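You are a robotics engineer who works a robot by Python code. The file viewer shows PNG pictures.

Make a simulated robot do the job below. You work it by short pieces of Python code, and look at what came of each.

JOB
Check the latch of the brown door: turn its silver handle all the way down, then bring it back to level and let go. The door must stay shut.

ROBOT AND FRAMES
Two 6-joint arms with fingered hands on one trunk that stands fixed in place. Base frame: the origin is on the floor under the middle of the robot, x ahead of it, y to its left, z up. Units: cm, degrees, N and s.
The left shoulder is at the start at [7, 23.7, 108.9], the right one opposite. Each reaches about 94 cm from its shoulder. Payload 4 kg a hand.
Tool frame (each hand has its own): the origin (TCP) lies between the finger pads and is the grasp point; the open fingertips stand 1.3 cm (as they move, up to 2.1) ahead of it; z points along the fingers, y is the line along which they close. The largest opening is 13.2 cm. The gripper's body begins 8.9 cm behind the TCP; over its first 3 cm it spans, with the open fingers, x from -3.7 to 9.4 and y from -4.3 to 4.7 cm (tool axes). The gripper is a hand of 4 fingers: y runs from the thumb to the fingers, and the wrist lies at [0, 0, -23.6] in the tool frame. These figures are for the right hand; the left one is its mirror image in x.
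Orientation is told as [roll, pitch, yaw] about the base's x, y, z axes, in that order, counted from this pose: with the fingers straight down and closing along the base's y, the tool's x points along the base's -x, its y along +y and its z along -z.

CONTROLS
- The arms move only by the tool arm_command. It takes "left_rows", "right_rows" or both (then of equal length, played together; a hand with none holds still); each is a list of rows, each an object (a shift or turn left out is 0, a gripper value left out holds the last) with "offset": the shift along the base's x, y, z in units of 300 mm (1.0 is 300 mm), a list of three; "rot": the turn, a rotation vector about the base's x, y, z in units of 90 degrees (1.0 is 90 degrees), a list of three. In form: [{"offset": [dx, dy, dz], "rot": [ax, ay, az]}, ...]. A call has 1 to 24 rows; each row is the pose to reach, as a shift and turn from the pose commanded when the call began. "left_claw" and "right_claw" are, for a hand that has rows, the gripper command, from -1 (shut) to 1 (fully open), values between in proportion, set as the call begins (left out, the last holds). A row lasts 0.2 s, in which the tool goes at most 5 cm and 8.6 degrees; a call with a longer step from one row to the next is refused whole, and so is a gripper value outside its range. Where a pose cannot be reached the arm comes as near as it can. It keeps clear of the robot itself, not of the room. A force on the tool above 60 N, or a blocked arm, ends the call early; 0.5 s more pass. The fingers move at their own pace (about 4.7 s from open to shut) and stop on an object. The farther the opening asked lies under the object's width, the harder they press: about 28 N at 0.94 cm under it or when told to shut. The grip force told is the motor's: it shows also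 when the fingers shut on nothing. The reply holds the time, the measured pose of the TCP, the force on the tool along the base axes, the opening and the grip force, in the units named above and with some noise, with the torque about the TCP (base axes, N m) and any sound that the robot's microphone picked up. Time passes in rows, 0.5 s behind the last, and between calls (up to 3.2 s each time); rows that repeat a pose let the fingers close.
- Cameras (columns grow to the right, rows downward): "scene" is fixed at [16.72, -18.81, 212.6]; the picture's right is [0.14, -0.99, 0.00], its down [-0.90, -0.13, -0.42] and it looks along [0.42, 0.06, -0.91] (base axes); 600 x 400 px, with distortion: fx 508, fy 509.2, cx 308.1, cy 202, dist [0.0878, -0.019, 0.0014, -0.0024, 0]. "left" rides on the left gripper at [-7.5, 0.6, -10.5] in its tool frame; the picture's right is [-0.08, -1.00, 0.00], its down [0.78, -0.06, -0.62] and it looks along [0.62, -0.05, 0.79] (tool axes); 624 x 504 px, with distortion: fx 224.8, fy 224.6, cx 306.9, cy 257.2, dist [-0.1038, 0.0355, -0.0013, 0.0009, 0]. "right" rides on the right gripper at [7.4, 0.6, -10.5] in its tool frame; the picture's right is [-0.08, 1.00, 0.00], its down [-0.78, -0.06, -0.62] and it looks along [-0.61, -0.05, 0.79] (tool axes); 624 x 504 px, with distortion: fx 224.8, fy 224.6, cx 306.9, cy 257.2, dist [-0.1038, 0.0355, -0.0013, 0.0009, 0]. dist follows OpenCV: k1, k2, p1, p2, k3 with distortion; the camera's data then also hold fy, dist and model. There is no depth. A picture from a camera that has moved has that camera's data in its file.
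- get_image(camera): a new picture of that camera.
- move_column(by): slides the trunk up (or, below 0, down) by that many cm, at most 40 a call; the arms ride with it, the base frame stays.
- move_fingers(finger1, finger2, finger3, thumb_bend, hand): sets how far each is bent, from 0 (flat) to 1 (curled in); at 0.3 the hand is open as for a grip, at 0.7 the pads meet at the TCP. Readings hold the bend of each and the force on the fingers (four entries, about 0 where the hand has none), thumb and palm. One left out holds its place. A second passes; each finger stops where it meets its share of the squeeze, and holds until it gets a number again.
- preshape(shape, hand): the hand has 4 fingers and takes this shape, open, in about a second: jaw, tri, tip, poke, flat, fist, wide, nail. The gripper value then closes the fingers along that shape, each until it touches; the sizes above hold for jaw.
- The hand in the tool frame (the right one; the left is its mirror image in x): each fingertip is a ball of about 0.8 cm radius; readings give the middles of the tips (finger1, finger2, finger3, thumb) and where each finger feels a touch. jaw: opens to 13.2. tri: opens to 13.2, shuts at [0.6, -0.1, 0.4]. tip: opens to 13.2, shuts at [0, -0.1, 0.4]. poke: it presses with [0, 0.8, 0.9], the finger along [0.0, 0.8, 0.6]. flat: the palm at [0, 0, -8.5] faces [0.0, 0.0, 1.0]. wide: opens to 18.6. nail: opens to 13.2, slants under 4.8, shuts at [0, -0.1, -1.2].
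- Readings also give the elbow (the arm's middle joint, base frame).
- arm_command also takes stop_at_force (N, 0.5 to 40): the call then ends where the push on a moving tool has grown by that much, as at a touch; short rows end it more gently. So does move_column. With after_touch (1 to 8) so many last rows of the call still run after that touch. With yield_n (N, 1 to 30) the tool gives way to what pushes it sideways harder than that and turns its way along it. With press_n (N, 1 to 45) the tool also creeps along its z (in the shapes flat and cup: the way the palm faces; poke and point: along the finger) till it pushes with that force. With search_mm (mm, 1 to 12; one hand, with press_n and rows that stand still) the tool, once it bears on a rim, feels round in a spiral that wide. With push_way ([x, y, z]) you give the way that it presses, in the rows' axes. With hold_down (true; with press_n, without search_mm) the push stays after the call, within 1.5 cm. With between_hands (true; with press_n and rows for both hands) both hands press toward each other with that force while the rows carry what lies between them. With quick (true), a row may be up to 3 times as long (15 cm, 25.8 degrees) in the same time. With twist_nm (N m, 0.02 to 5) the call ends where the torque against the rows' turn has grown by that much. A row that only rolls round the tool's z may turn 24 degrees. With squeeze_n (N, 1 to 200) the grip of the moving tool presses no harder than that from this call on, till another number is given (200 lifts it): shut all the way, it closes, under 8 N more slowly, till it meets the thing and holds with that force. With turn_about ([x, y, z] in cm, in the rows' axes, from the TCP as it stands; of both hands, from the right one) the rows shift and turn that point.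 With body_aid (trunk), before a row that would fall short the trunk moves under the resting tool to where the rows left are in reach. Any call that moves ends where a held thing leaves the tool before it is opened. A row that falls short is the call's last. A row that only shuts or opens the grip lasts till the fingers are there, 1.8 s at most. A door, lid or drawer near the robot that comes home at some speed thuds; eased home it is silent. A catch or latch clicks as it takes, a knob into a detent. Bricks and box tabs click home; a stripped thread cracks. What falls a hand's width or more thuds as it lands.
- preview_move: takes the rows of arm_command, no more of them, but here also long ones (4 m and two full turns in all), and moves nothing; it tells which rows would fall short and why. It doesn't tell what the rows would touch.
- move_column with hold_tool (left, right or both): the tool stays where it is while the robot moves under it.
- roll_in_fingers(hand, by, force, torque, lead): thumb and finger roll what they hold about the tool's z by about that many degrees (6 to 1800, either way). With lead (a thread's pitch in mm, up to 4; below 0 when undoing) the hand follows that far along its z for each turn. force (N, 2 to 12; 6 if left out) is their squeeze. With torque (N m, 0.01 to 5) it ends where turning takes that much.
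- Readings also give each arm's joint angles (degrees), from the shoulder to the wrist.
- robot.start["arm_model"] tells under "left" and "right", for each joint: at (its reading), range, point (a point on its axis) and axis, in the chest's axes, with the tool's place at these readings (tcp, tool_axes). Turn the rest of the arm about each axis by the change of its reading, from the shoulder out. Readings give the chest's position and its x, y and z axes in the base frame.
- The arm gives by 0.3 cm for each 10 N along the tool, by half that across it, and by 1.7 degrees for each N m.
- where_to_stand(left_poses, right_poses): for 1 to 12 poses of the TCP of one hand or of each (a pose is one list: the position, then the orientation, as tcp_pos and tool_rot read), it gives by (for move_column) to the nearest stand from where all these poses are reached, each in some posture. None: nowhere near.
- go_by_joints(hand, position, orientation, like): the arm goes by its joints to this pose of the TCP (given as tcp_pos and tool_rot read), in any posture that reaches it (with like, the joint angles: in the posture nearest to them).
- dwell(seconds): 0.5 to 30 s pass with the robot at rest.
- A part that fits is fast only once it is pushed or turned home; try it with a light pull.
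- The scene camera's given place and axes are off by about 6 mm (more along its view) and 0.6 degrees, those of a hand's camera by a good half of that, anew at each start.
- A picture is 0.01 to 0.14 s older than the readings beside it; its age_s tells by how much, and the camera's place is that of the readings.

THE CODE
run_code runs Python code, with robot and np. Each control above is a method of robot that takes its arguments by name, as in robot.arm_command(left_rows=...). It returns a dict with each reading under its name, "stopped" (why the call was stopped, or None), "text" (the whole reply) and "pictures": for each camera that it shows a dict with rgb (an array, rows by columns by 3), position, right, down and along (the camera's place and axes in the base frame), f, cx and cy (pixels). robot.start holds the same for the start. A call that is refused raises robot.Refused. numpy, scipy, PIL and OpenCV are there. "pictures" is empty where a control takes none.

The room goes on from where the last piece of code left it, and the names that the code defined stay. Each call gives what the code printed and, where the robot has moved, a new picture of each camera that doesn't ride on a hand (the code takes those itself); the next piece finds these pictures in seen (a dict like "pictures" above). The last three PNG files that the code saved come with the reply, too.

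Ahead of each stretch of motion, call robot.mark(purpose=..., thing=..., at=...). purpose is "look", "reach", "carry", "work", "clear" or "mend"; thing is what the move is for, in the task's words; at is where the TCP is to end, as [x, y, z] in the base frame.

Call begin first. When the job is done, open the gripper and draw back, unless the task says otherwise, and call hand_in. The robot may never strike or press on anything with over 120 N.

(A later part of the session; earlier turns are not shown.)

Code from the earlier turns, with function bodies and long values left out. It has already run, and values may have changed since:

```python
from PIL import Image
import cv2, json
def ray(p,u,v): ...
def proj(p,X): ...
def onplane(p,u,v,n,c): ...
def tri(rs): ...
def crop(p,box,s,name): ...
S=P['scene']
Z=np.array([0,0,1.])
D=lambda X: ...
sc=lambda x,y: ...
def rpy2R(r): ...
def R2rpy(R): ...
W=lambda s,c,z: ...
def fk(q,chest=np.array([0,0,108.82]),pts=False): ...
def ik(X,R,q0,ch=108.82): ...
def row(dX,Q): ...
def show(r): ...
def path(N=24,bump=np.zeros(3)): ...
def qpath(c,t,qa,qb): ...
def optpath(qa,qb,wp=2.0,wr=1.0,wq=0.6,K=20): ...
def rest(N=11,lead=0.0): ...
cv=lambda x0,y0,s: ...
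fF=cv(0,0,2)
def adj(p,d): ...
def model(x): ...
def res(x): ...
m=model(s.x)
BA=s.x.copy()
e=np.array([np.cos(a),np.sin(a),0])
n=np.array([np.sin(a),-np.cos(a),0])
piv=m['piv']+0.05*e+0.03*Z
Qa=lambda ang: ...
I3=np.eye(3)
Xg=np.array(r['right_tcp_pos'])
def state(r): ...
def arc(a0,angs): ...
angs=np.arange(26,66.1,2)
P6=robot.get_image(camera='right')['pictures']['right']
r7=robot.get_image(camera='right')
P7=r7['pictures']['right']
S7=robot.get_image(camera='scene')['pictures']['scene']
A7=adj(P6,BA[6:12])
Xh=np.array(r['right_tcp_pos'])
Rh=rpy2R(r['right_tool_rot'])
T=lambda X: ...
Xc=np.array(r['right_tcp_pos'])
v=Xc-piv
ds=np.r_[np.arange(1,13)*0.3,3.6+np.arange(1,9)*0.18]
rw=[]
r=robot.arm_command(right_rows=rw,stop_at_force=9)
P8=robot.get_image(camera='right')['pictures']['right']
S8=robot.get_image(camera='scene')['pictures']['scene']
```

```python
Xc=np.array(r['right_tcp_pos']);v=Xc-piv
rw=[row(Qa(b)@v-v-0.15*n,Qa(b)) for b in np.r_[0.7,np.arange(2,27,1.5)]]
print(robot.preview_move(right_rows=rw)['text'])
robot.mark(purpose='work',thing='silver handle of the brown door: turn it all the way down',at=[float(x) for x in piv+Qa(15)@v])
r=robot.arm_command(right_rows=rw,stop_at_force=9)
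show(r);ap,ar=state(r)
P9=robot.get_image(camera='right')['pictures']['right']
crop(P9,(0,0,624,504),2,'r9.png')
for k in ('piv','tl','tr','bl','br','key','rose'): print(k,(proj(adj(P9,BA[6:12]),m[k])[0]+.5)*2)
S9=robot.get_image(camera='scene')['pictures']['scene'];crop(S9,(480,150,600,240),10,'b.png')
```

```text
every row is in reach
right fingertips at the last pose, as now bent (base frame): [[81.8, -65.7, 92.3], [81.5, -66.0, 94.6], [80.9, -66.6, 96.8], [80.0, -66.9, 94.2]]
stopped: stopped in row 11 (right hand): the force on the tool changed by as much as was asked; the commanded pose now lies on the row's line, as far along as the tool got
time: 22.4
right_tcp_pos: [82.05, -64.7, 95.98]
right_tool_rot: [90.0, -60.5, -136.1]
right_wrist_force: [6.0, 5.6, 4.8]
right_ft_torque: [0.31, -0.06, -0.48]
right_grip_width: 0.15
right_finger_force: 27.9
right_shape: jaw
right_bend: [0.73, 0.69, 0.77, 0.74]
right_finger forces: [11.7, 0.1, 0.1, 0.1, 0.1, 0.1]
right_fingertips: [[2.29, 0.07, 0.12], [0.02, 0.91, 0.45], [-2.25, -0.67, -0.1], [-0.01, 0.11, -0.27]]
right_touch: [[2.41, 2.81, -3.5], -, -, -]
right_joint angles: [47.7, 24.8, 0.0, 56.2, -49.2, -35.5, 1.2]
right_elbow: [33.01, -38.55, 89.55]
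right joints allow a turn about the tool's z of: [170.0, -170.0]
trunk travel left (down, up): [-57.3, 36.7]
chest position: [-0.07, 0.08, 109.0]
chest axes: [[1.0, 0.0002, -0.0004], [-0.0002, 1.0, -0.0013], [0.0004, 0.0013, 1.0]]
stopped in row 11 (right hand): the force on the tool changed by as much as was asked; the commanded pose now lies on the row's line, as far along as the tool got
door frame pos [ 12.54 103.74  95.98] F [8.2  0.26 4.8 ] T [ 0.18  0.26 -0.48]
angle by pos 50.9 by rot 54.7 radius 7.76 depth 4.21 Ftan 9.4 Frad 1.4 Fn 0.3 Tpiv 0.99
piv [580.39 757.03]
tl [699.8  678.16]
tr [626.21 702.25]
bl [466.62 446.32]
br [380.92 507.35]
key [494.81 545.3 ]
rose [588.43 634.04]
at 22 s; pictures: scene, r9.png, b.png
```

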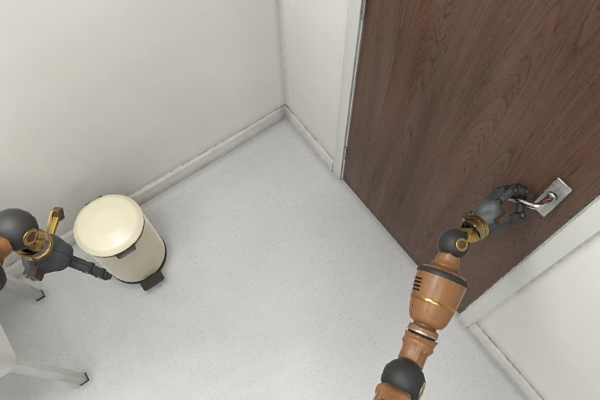

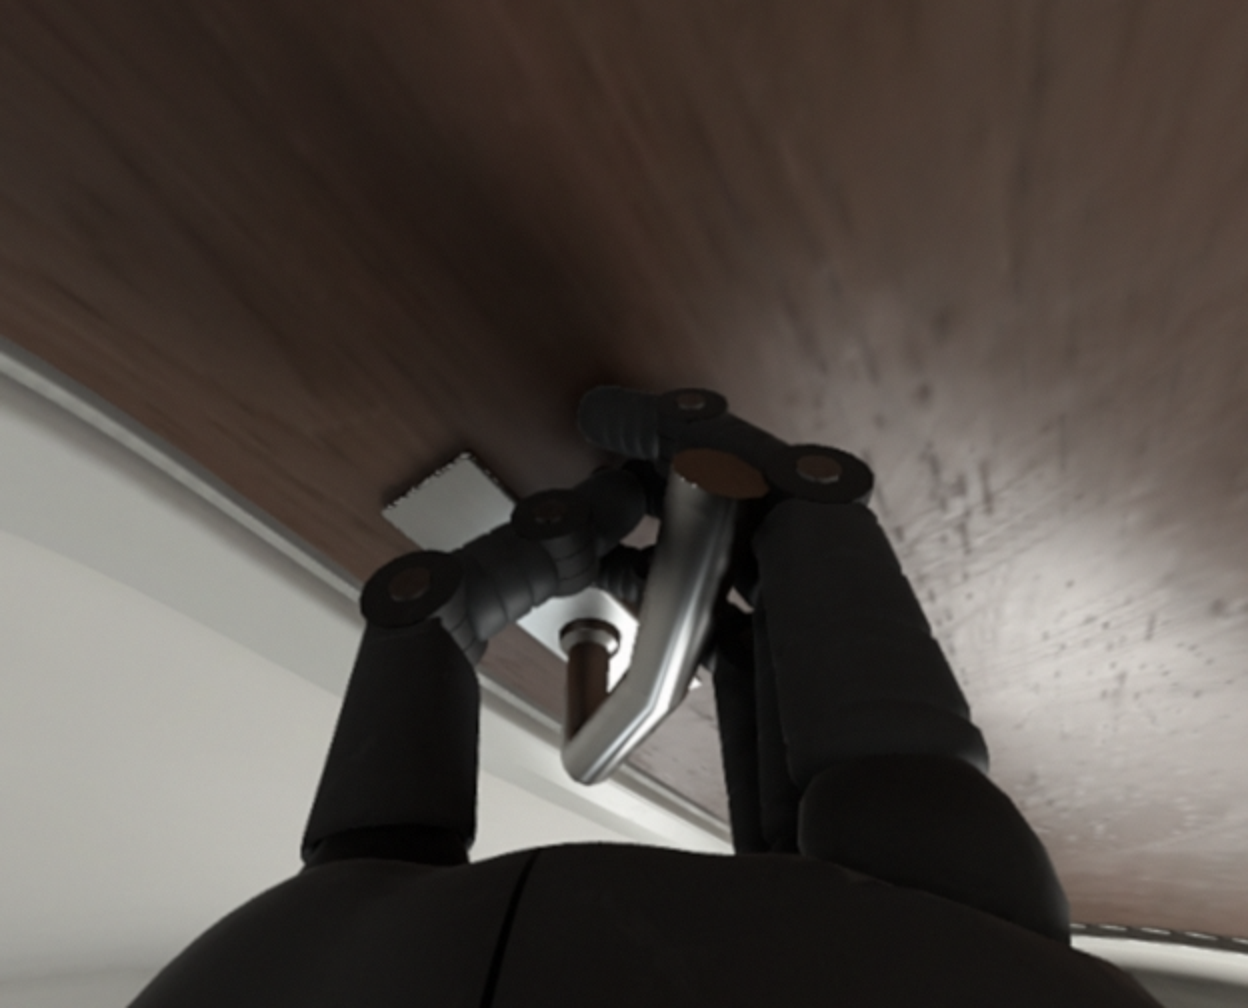

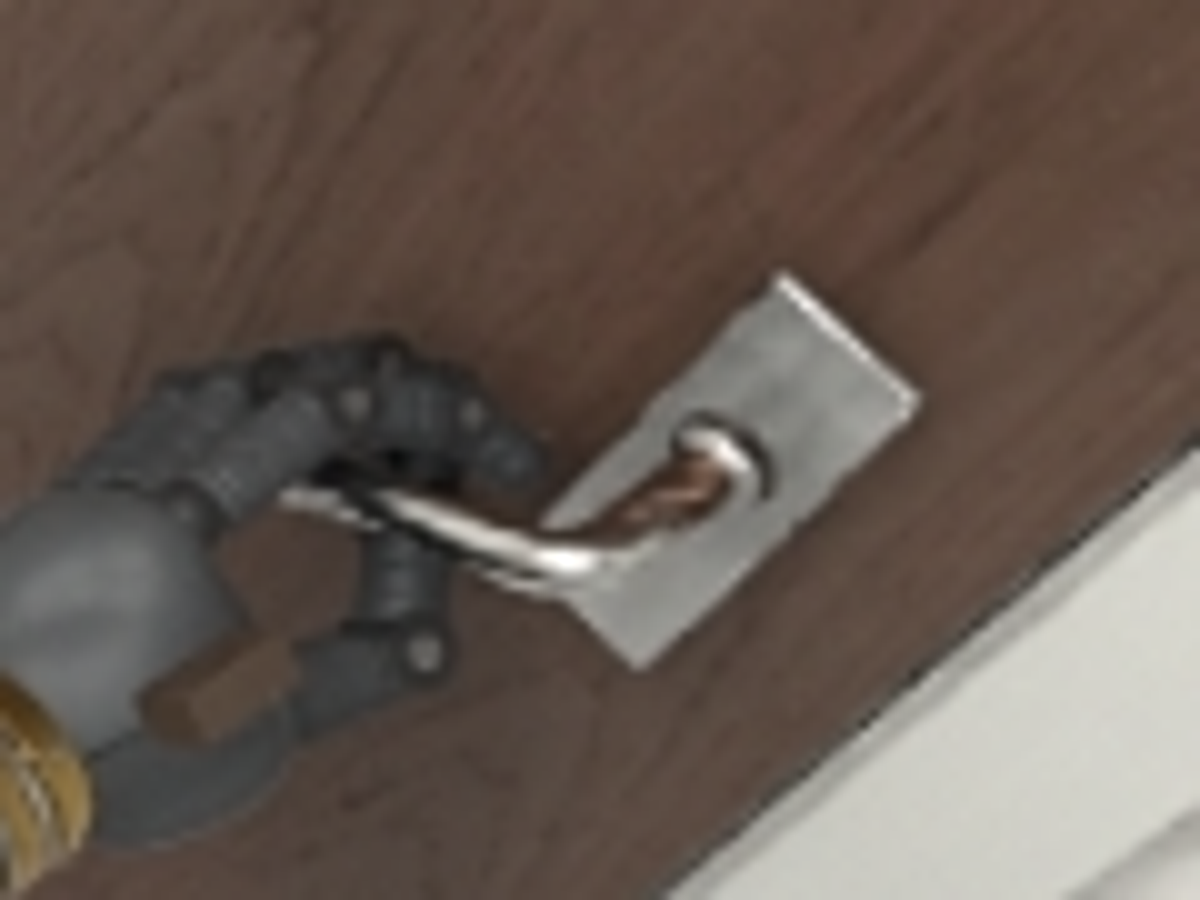

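```python
def lever(Pp,uv):
    X=onplane(adj(Pp,BA[6:12]),*fF(*uv),n,piv@n);v=X-piv;v0=m['tip']-piv
    return np.degrees(np.arctan2(-v[2],v@e)-np.arctan2(-v0[2],v0@e)),np.linalg.norm(v)
print('lever',lever(P8,(720,477)),lever(P9,(719,473)))
a0=54.
angs=[52,48.5,44.5,40.5,36.5,32.5,28.5,24.5,20.5,16.5,13,10,7,4]
rw=arc(a0,angs)
for i,w_ in enumerate(rw): w_['offset']=[float(x) for x in np.array(w_['offset'])+n*0.08*min(1,(i+1)/2)/30]
robot.mark(purpose='work',thing='silver handle of the brown door: bring it back to level',at=[float(x) for x in piv+Qa(4)@(Xg-piv)+4.2*n])
r=robot.arm_command(right_rows=rw)
show(r);ap,ar=state(r)
P10=robot.get_image(camera='right')['pictures']['right']
crop(P10,(0,0,624,504),2,'r10.png')
for k in ('tip','bend','piv','tl','tr','bl','br','key','rose'): print(k,(proj(adj(P10,BA[6:12]),m[k])[0]+.5)*2)
S10=robot.get_image(camera='scene')['pictures']['scene'];crop(S10,(480,150,600,240),10,'b.png')
```

```text
lever (np.float64(30.610861393827907), np.float64(11.563016709558088)) (np.float64(40.123143084830716), np.float64(11.529622979002315))
stopped: None
time: 25.7
right_tcp_pos: [84.22, -62.86, 101.67]
right_tool_rot: [89.5, -11.1, -135.7]
right_wrist_force: [-2.8, 2.8, -1.5]
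right_ft_torque: [-0.01, -0.01, 0.05]
right_grip_width: 0.34
right_finger_force: 0.1
right_shape: jaw
right_bend: [0.77, 0.7, 0.77, 0.71]
right_finger forces: [0.0, 0.1, 0.0, 0.0, 0.1, 0.0]
right_fingertips: [[2.34, -0.62, -0.17], [-0.03, 0.83, 0.3], [-2.25, -0.53, -0.1], [0.03, -0.01, -0.33]]
right_joint angles: [54.6, 22.4, 0.0, 55.1, -45.9, -38.2, 42.3]
right_elbow: [35.81, -37.2, 92.49]
right joints allow a turn about the tool's z of: [130.0, -210.0]
trunk travel left (down, up): [-57.3, 36.7]
chest position: [0.02, -0.06, 108.96]
chest axes: [[1.0, 0.0002, 0.0], [-0.0002, 1.0, -0.0003], [0.0, 0.0003, 1.0]]
heard: thud
door frame pos [ 15.38 103.96 101.67] F [-0.01 -3.96 -1.5 ] T [-0.01  0.    0.05]
angle by pos 3.1 by rot 5.3 radius 7.91 depth 4.43 Ftan -1.5 Frad 0.1 Fn -4.0 Tpiv -0.12
tip [620.72 467.18]
bend [623.77 666.14]
piv [587.09 764.58]
tl [748.81 614.08]
tr [720.66 670.82]
bl [365.1  580.71]
br [388.02 644.06]
key [458.59 622.86]
rose [593.19 640.67]
at 26 s; pictures: scene, r10.png, b.png
```

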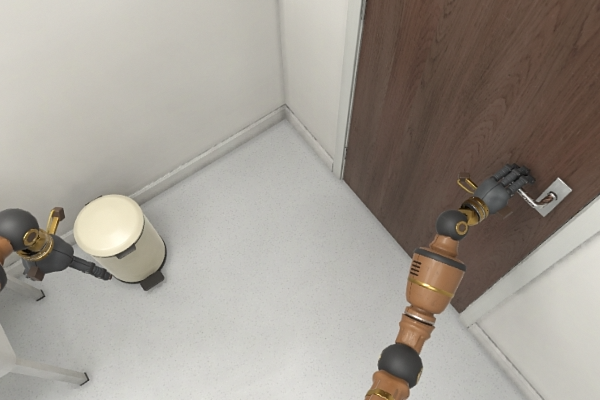

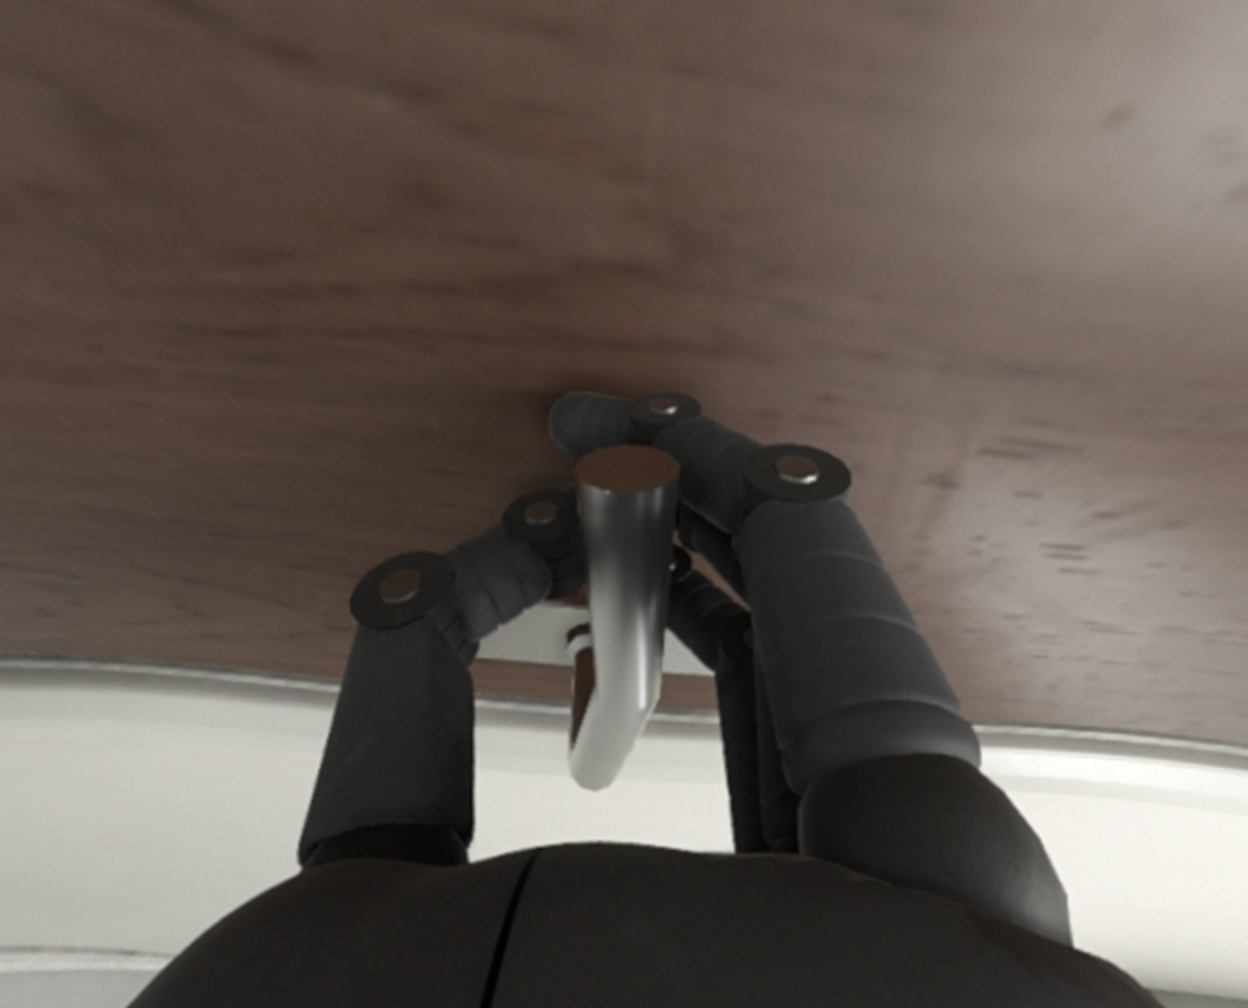

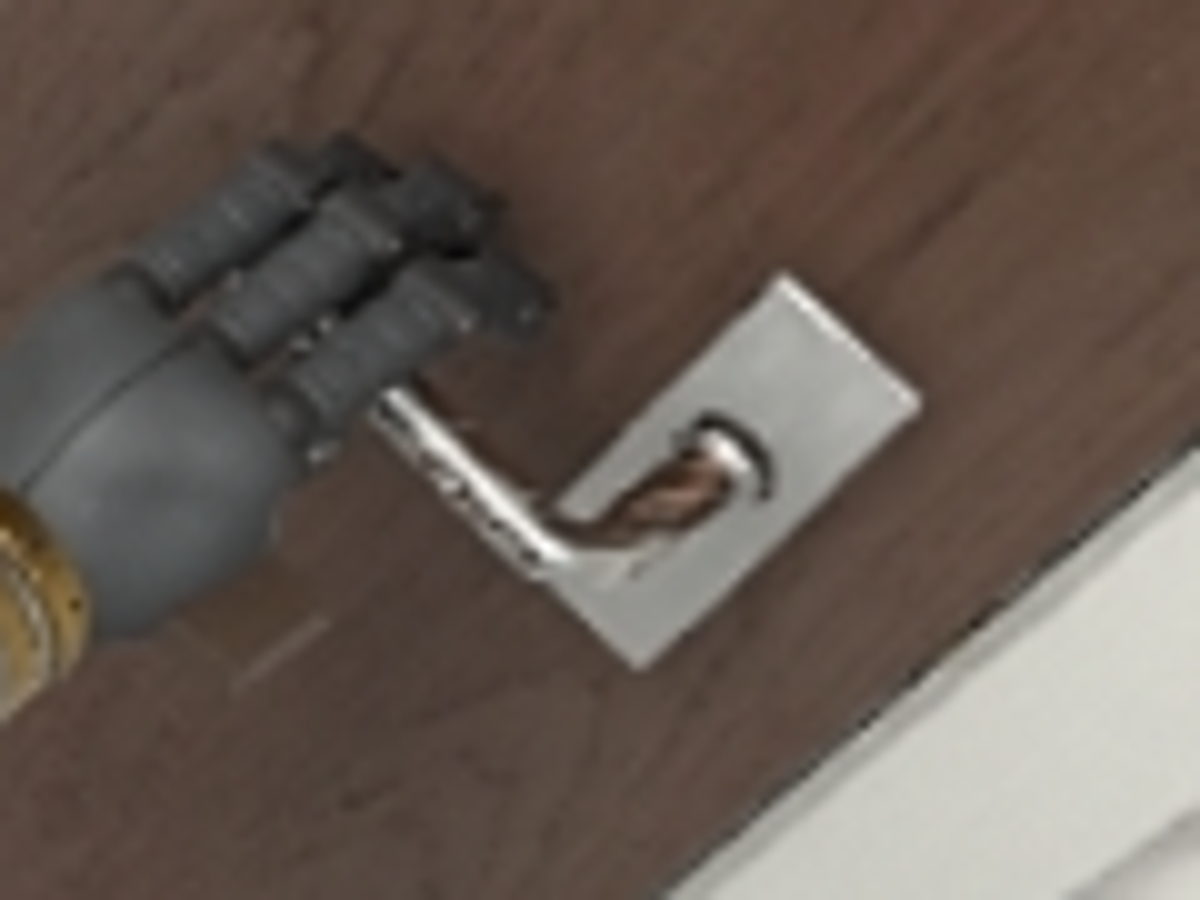

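```python
Xc=np.array(r['right_tcp_pos'])
ds=[0.5,0.8,1.0,1.2,1.4,1.65,2.0,2.5,3.3,4.6,6.6,9.5,13,16,18,19]
rw=[row(-d_*n+0.45*Z*min(1,(i+1)/3),I3) for i,d_ in enumerate(ds)]
print(robot.preview_move(right_rows=rw)['text'])
robot.mark(purpose='clear',thing='silver handle of the brown door',at=[float(x) for x in Xc-19*n+0.45*Z])
r=robot.arm_command(right_rows=rw,right_claw=1.0)
show(r)
P11=robot.get_image(camera='right')['pictures']['right']
crop(P11,(0,0,624,504),2,'r11.png')
for k in ('tip','bend','piv','tl','tr','bl','br','key','rose'): print(k,(proj(adj(P11,BA[6:12]),m[k])[0]+.5)*2)
S11=robot.get_image(camera='scene')['pictures']['scene']
both=np.hstack([S['rgb'][150:330,440:600],S11['rgb'][150:330,440:600]])
Image.fromarray(both).resize((1280,720),Image.BICUBIC).save('cmp.png')
g=lambda p,b:cv2.cvtColor(p['rgb'][b[1]:b[3],b[0]:b[2]],cv2.COLOR_RGB2GRAY).astype(np.float32)
for nm,b in (('plate',(530,170,578,222)),('lever tip',(490,162,522,194)),('door corner',(440,293,480,333))):
    print(nm,cv2.findTransformECC(g(S,b),g(S11,b),np.eye(2,3,dtype=np.float32),cv2.MOTION_TRANSLATION)[1][:,2])
```

```text
every row is in reach
right fingertips at the last pose, as now bent (base frame): [[72.2, -47.8, 101.2], [71.2, -49.5, 103.0], [69.0, -51.0, 102.1], [70.5, -49.2, 102.1]]
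stopped: None
time: 29.5
right_tcp_pos: [70.67, -49.28, 102.15]
right_tool_rot: [89.6, -11.3, -135.6]
right_wrist_force: [-0.5, -0.6, 0.4]
right_ft_torque: [0.01, -0.02, -0.01]
right_grip_width: 13.16
right_finger_force: 0.0
right_shape: jaw
right_bend: [0.3, 0.3, 0.3, 0.3]
right_finger forces: [0.0, 0.0, 0.1, 0.0, 0.0, 0.0]
right_fingertips: [[2.34, 7.36, 0.52], [-0.07, 7.41, 0.45], [-2.31, 7.34, 0.54], [-0.01, -7.64, 0.31]]
right_joint angles: [30.7, 16.3, 0.0, 103.4, -41.1, -63.0, 27.9]
right_elbow: [27.34, -33.93, 80.78]
right joints allow a turn about the tool's z of: [140.0, -200.0]
trunk travel left (down, up): [-57.3, 36.7]
chest position: [0.05, -0.09, 108.96]
chest axes: [[1.0, 0.0002, -0.0003], [-0.0002, 1.0, 0.0], [0.0003, 0.0, 1.0]]
door frame pos [ 15.35  84.78 102.15] F [-0.78  0.07  0.4 ] T [-0.01  0.02 -0.01]
tip [608.25 256.4 ]
bend [610.78 365.28]
piv [593.39 455.34]
tl [682.13 401.93]
tr [671.04 450.94]
bl [473.46 378.79]
br [476.97 430.45]
key [521.16 410.2 ]
rose [596.41 420.09]
plate [-0.01 -0.01]
lever tip [0.01 0.01]
door corner [ 0.02 -0.03]
at 29 s; pictures: scene, r11.png, cmp.png
```

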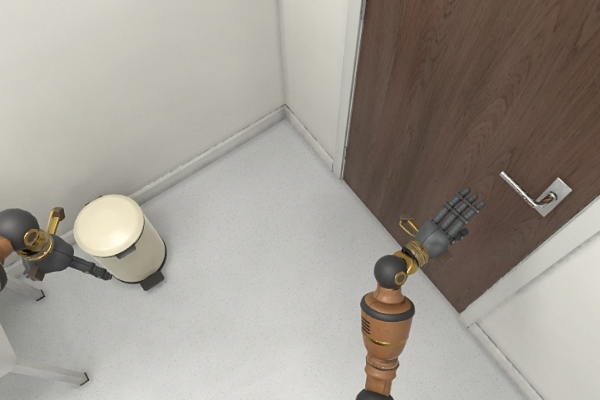

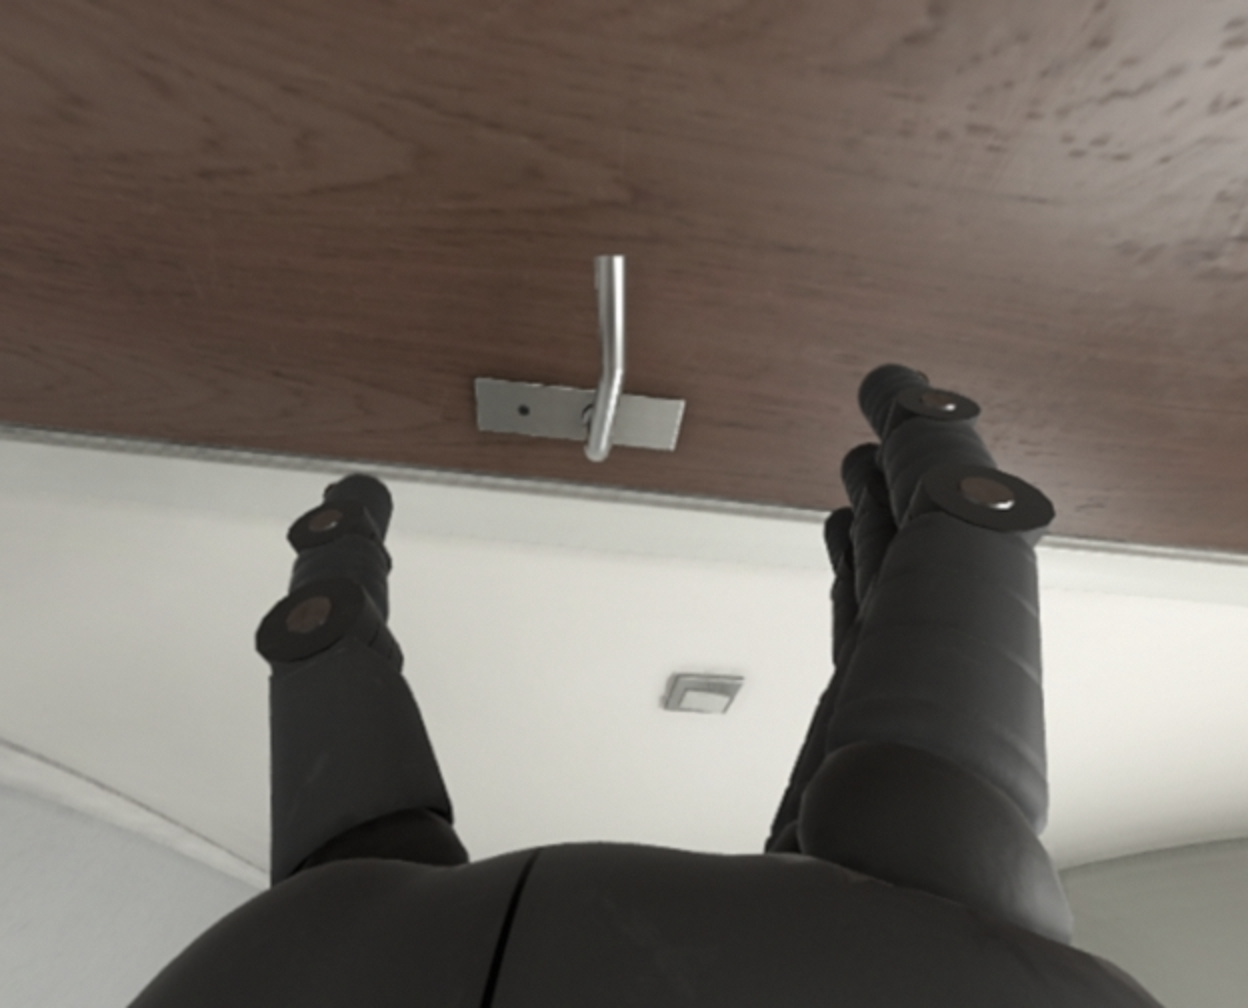

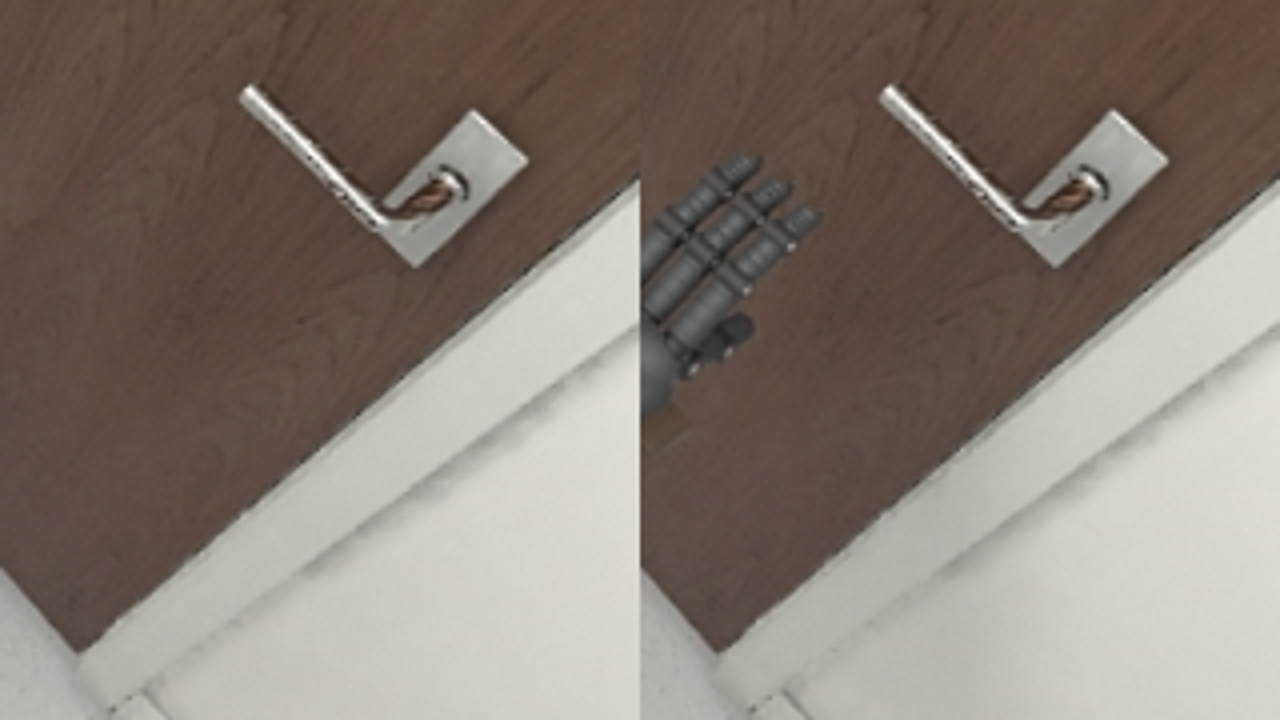

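Request:
hand_in()

```text
Handed in.
```

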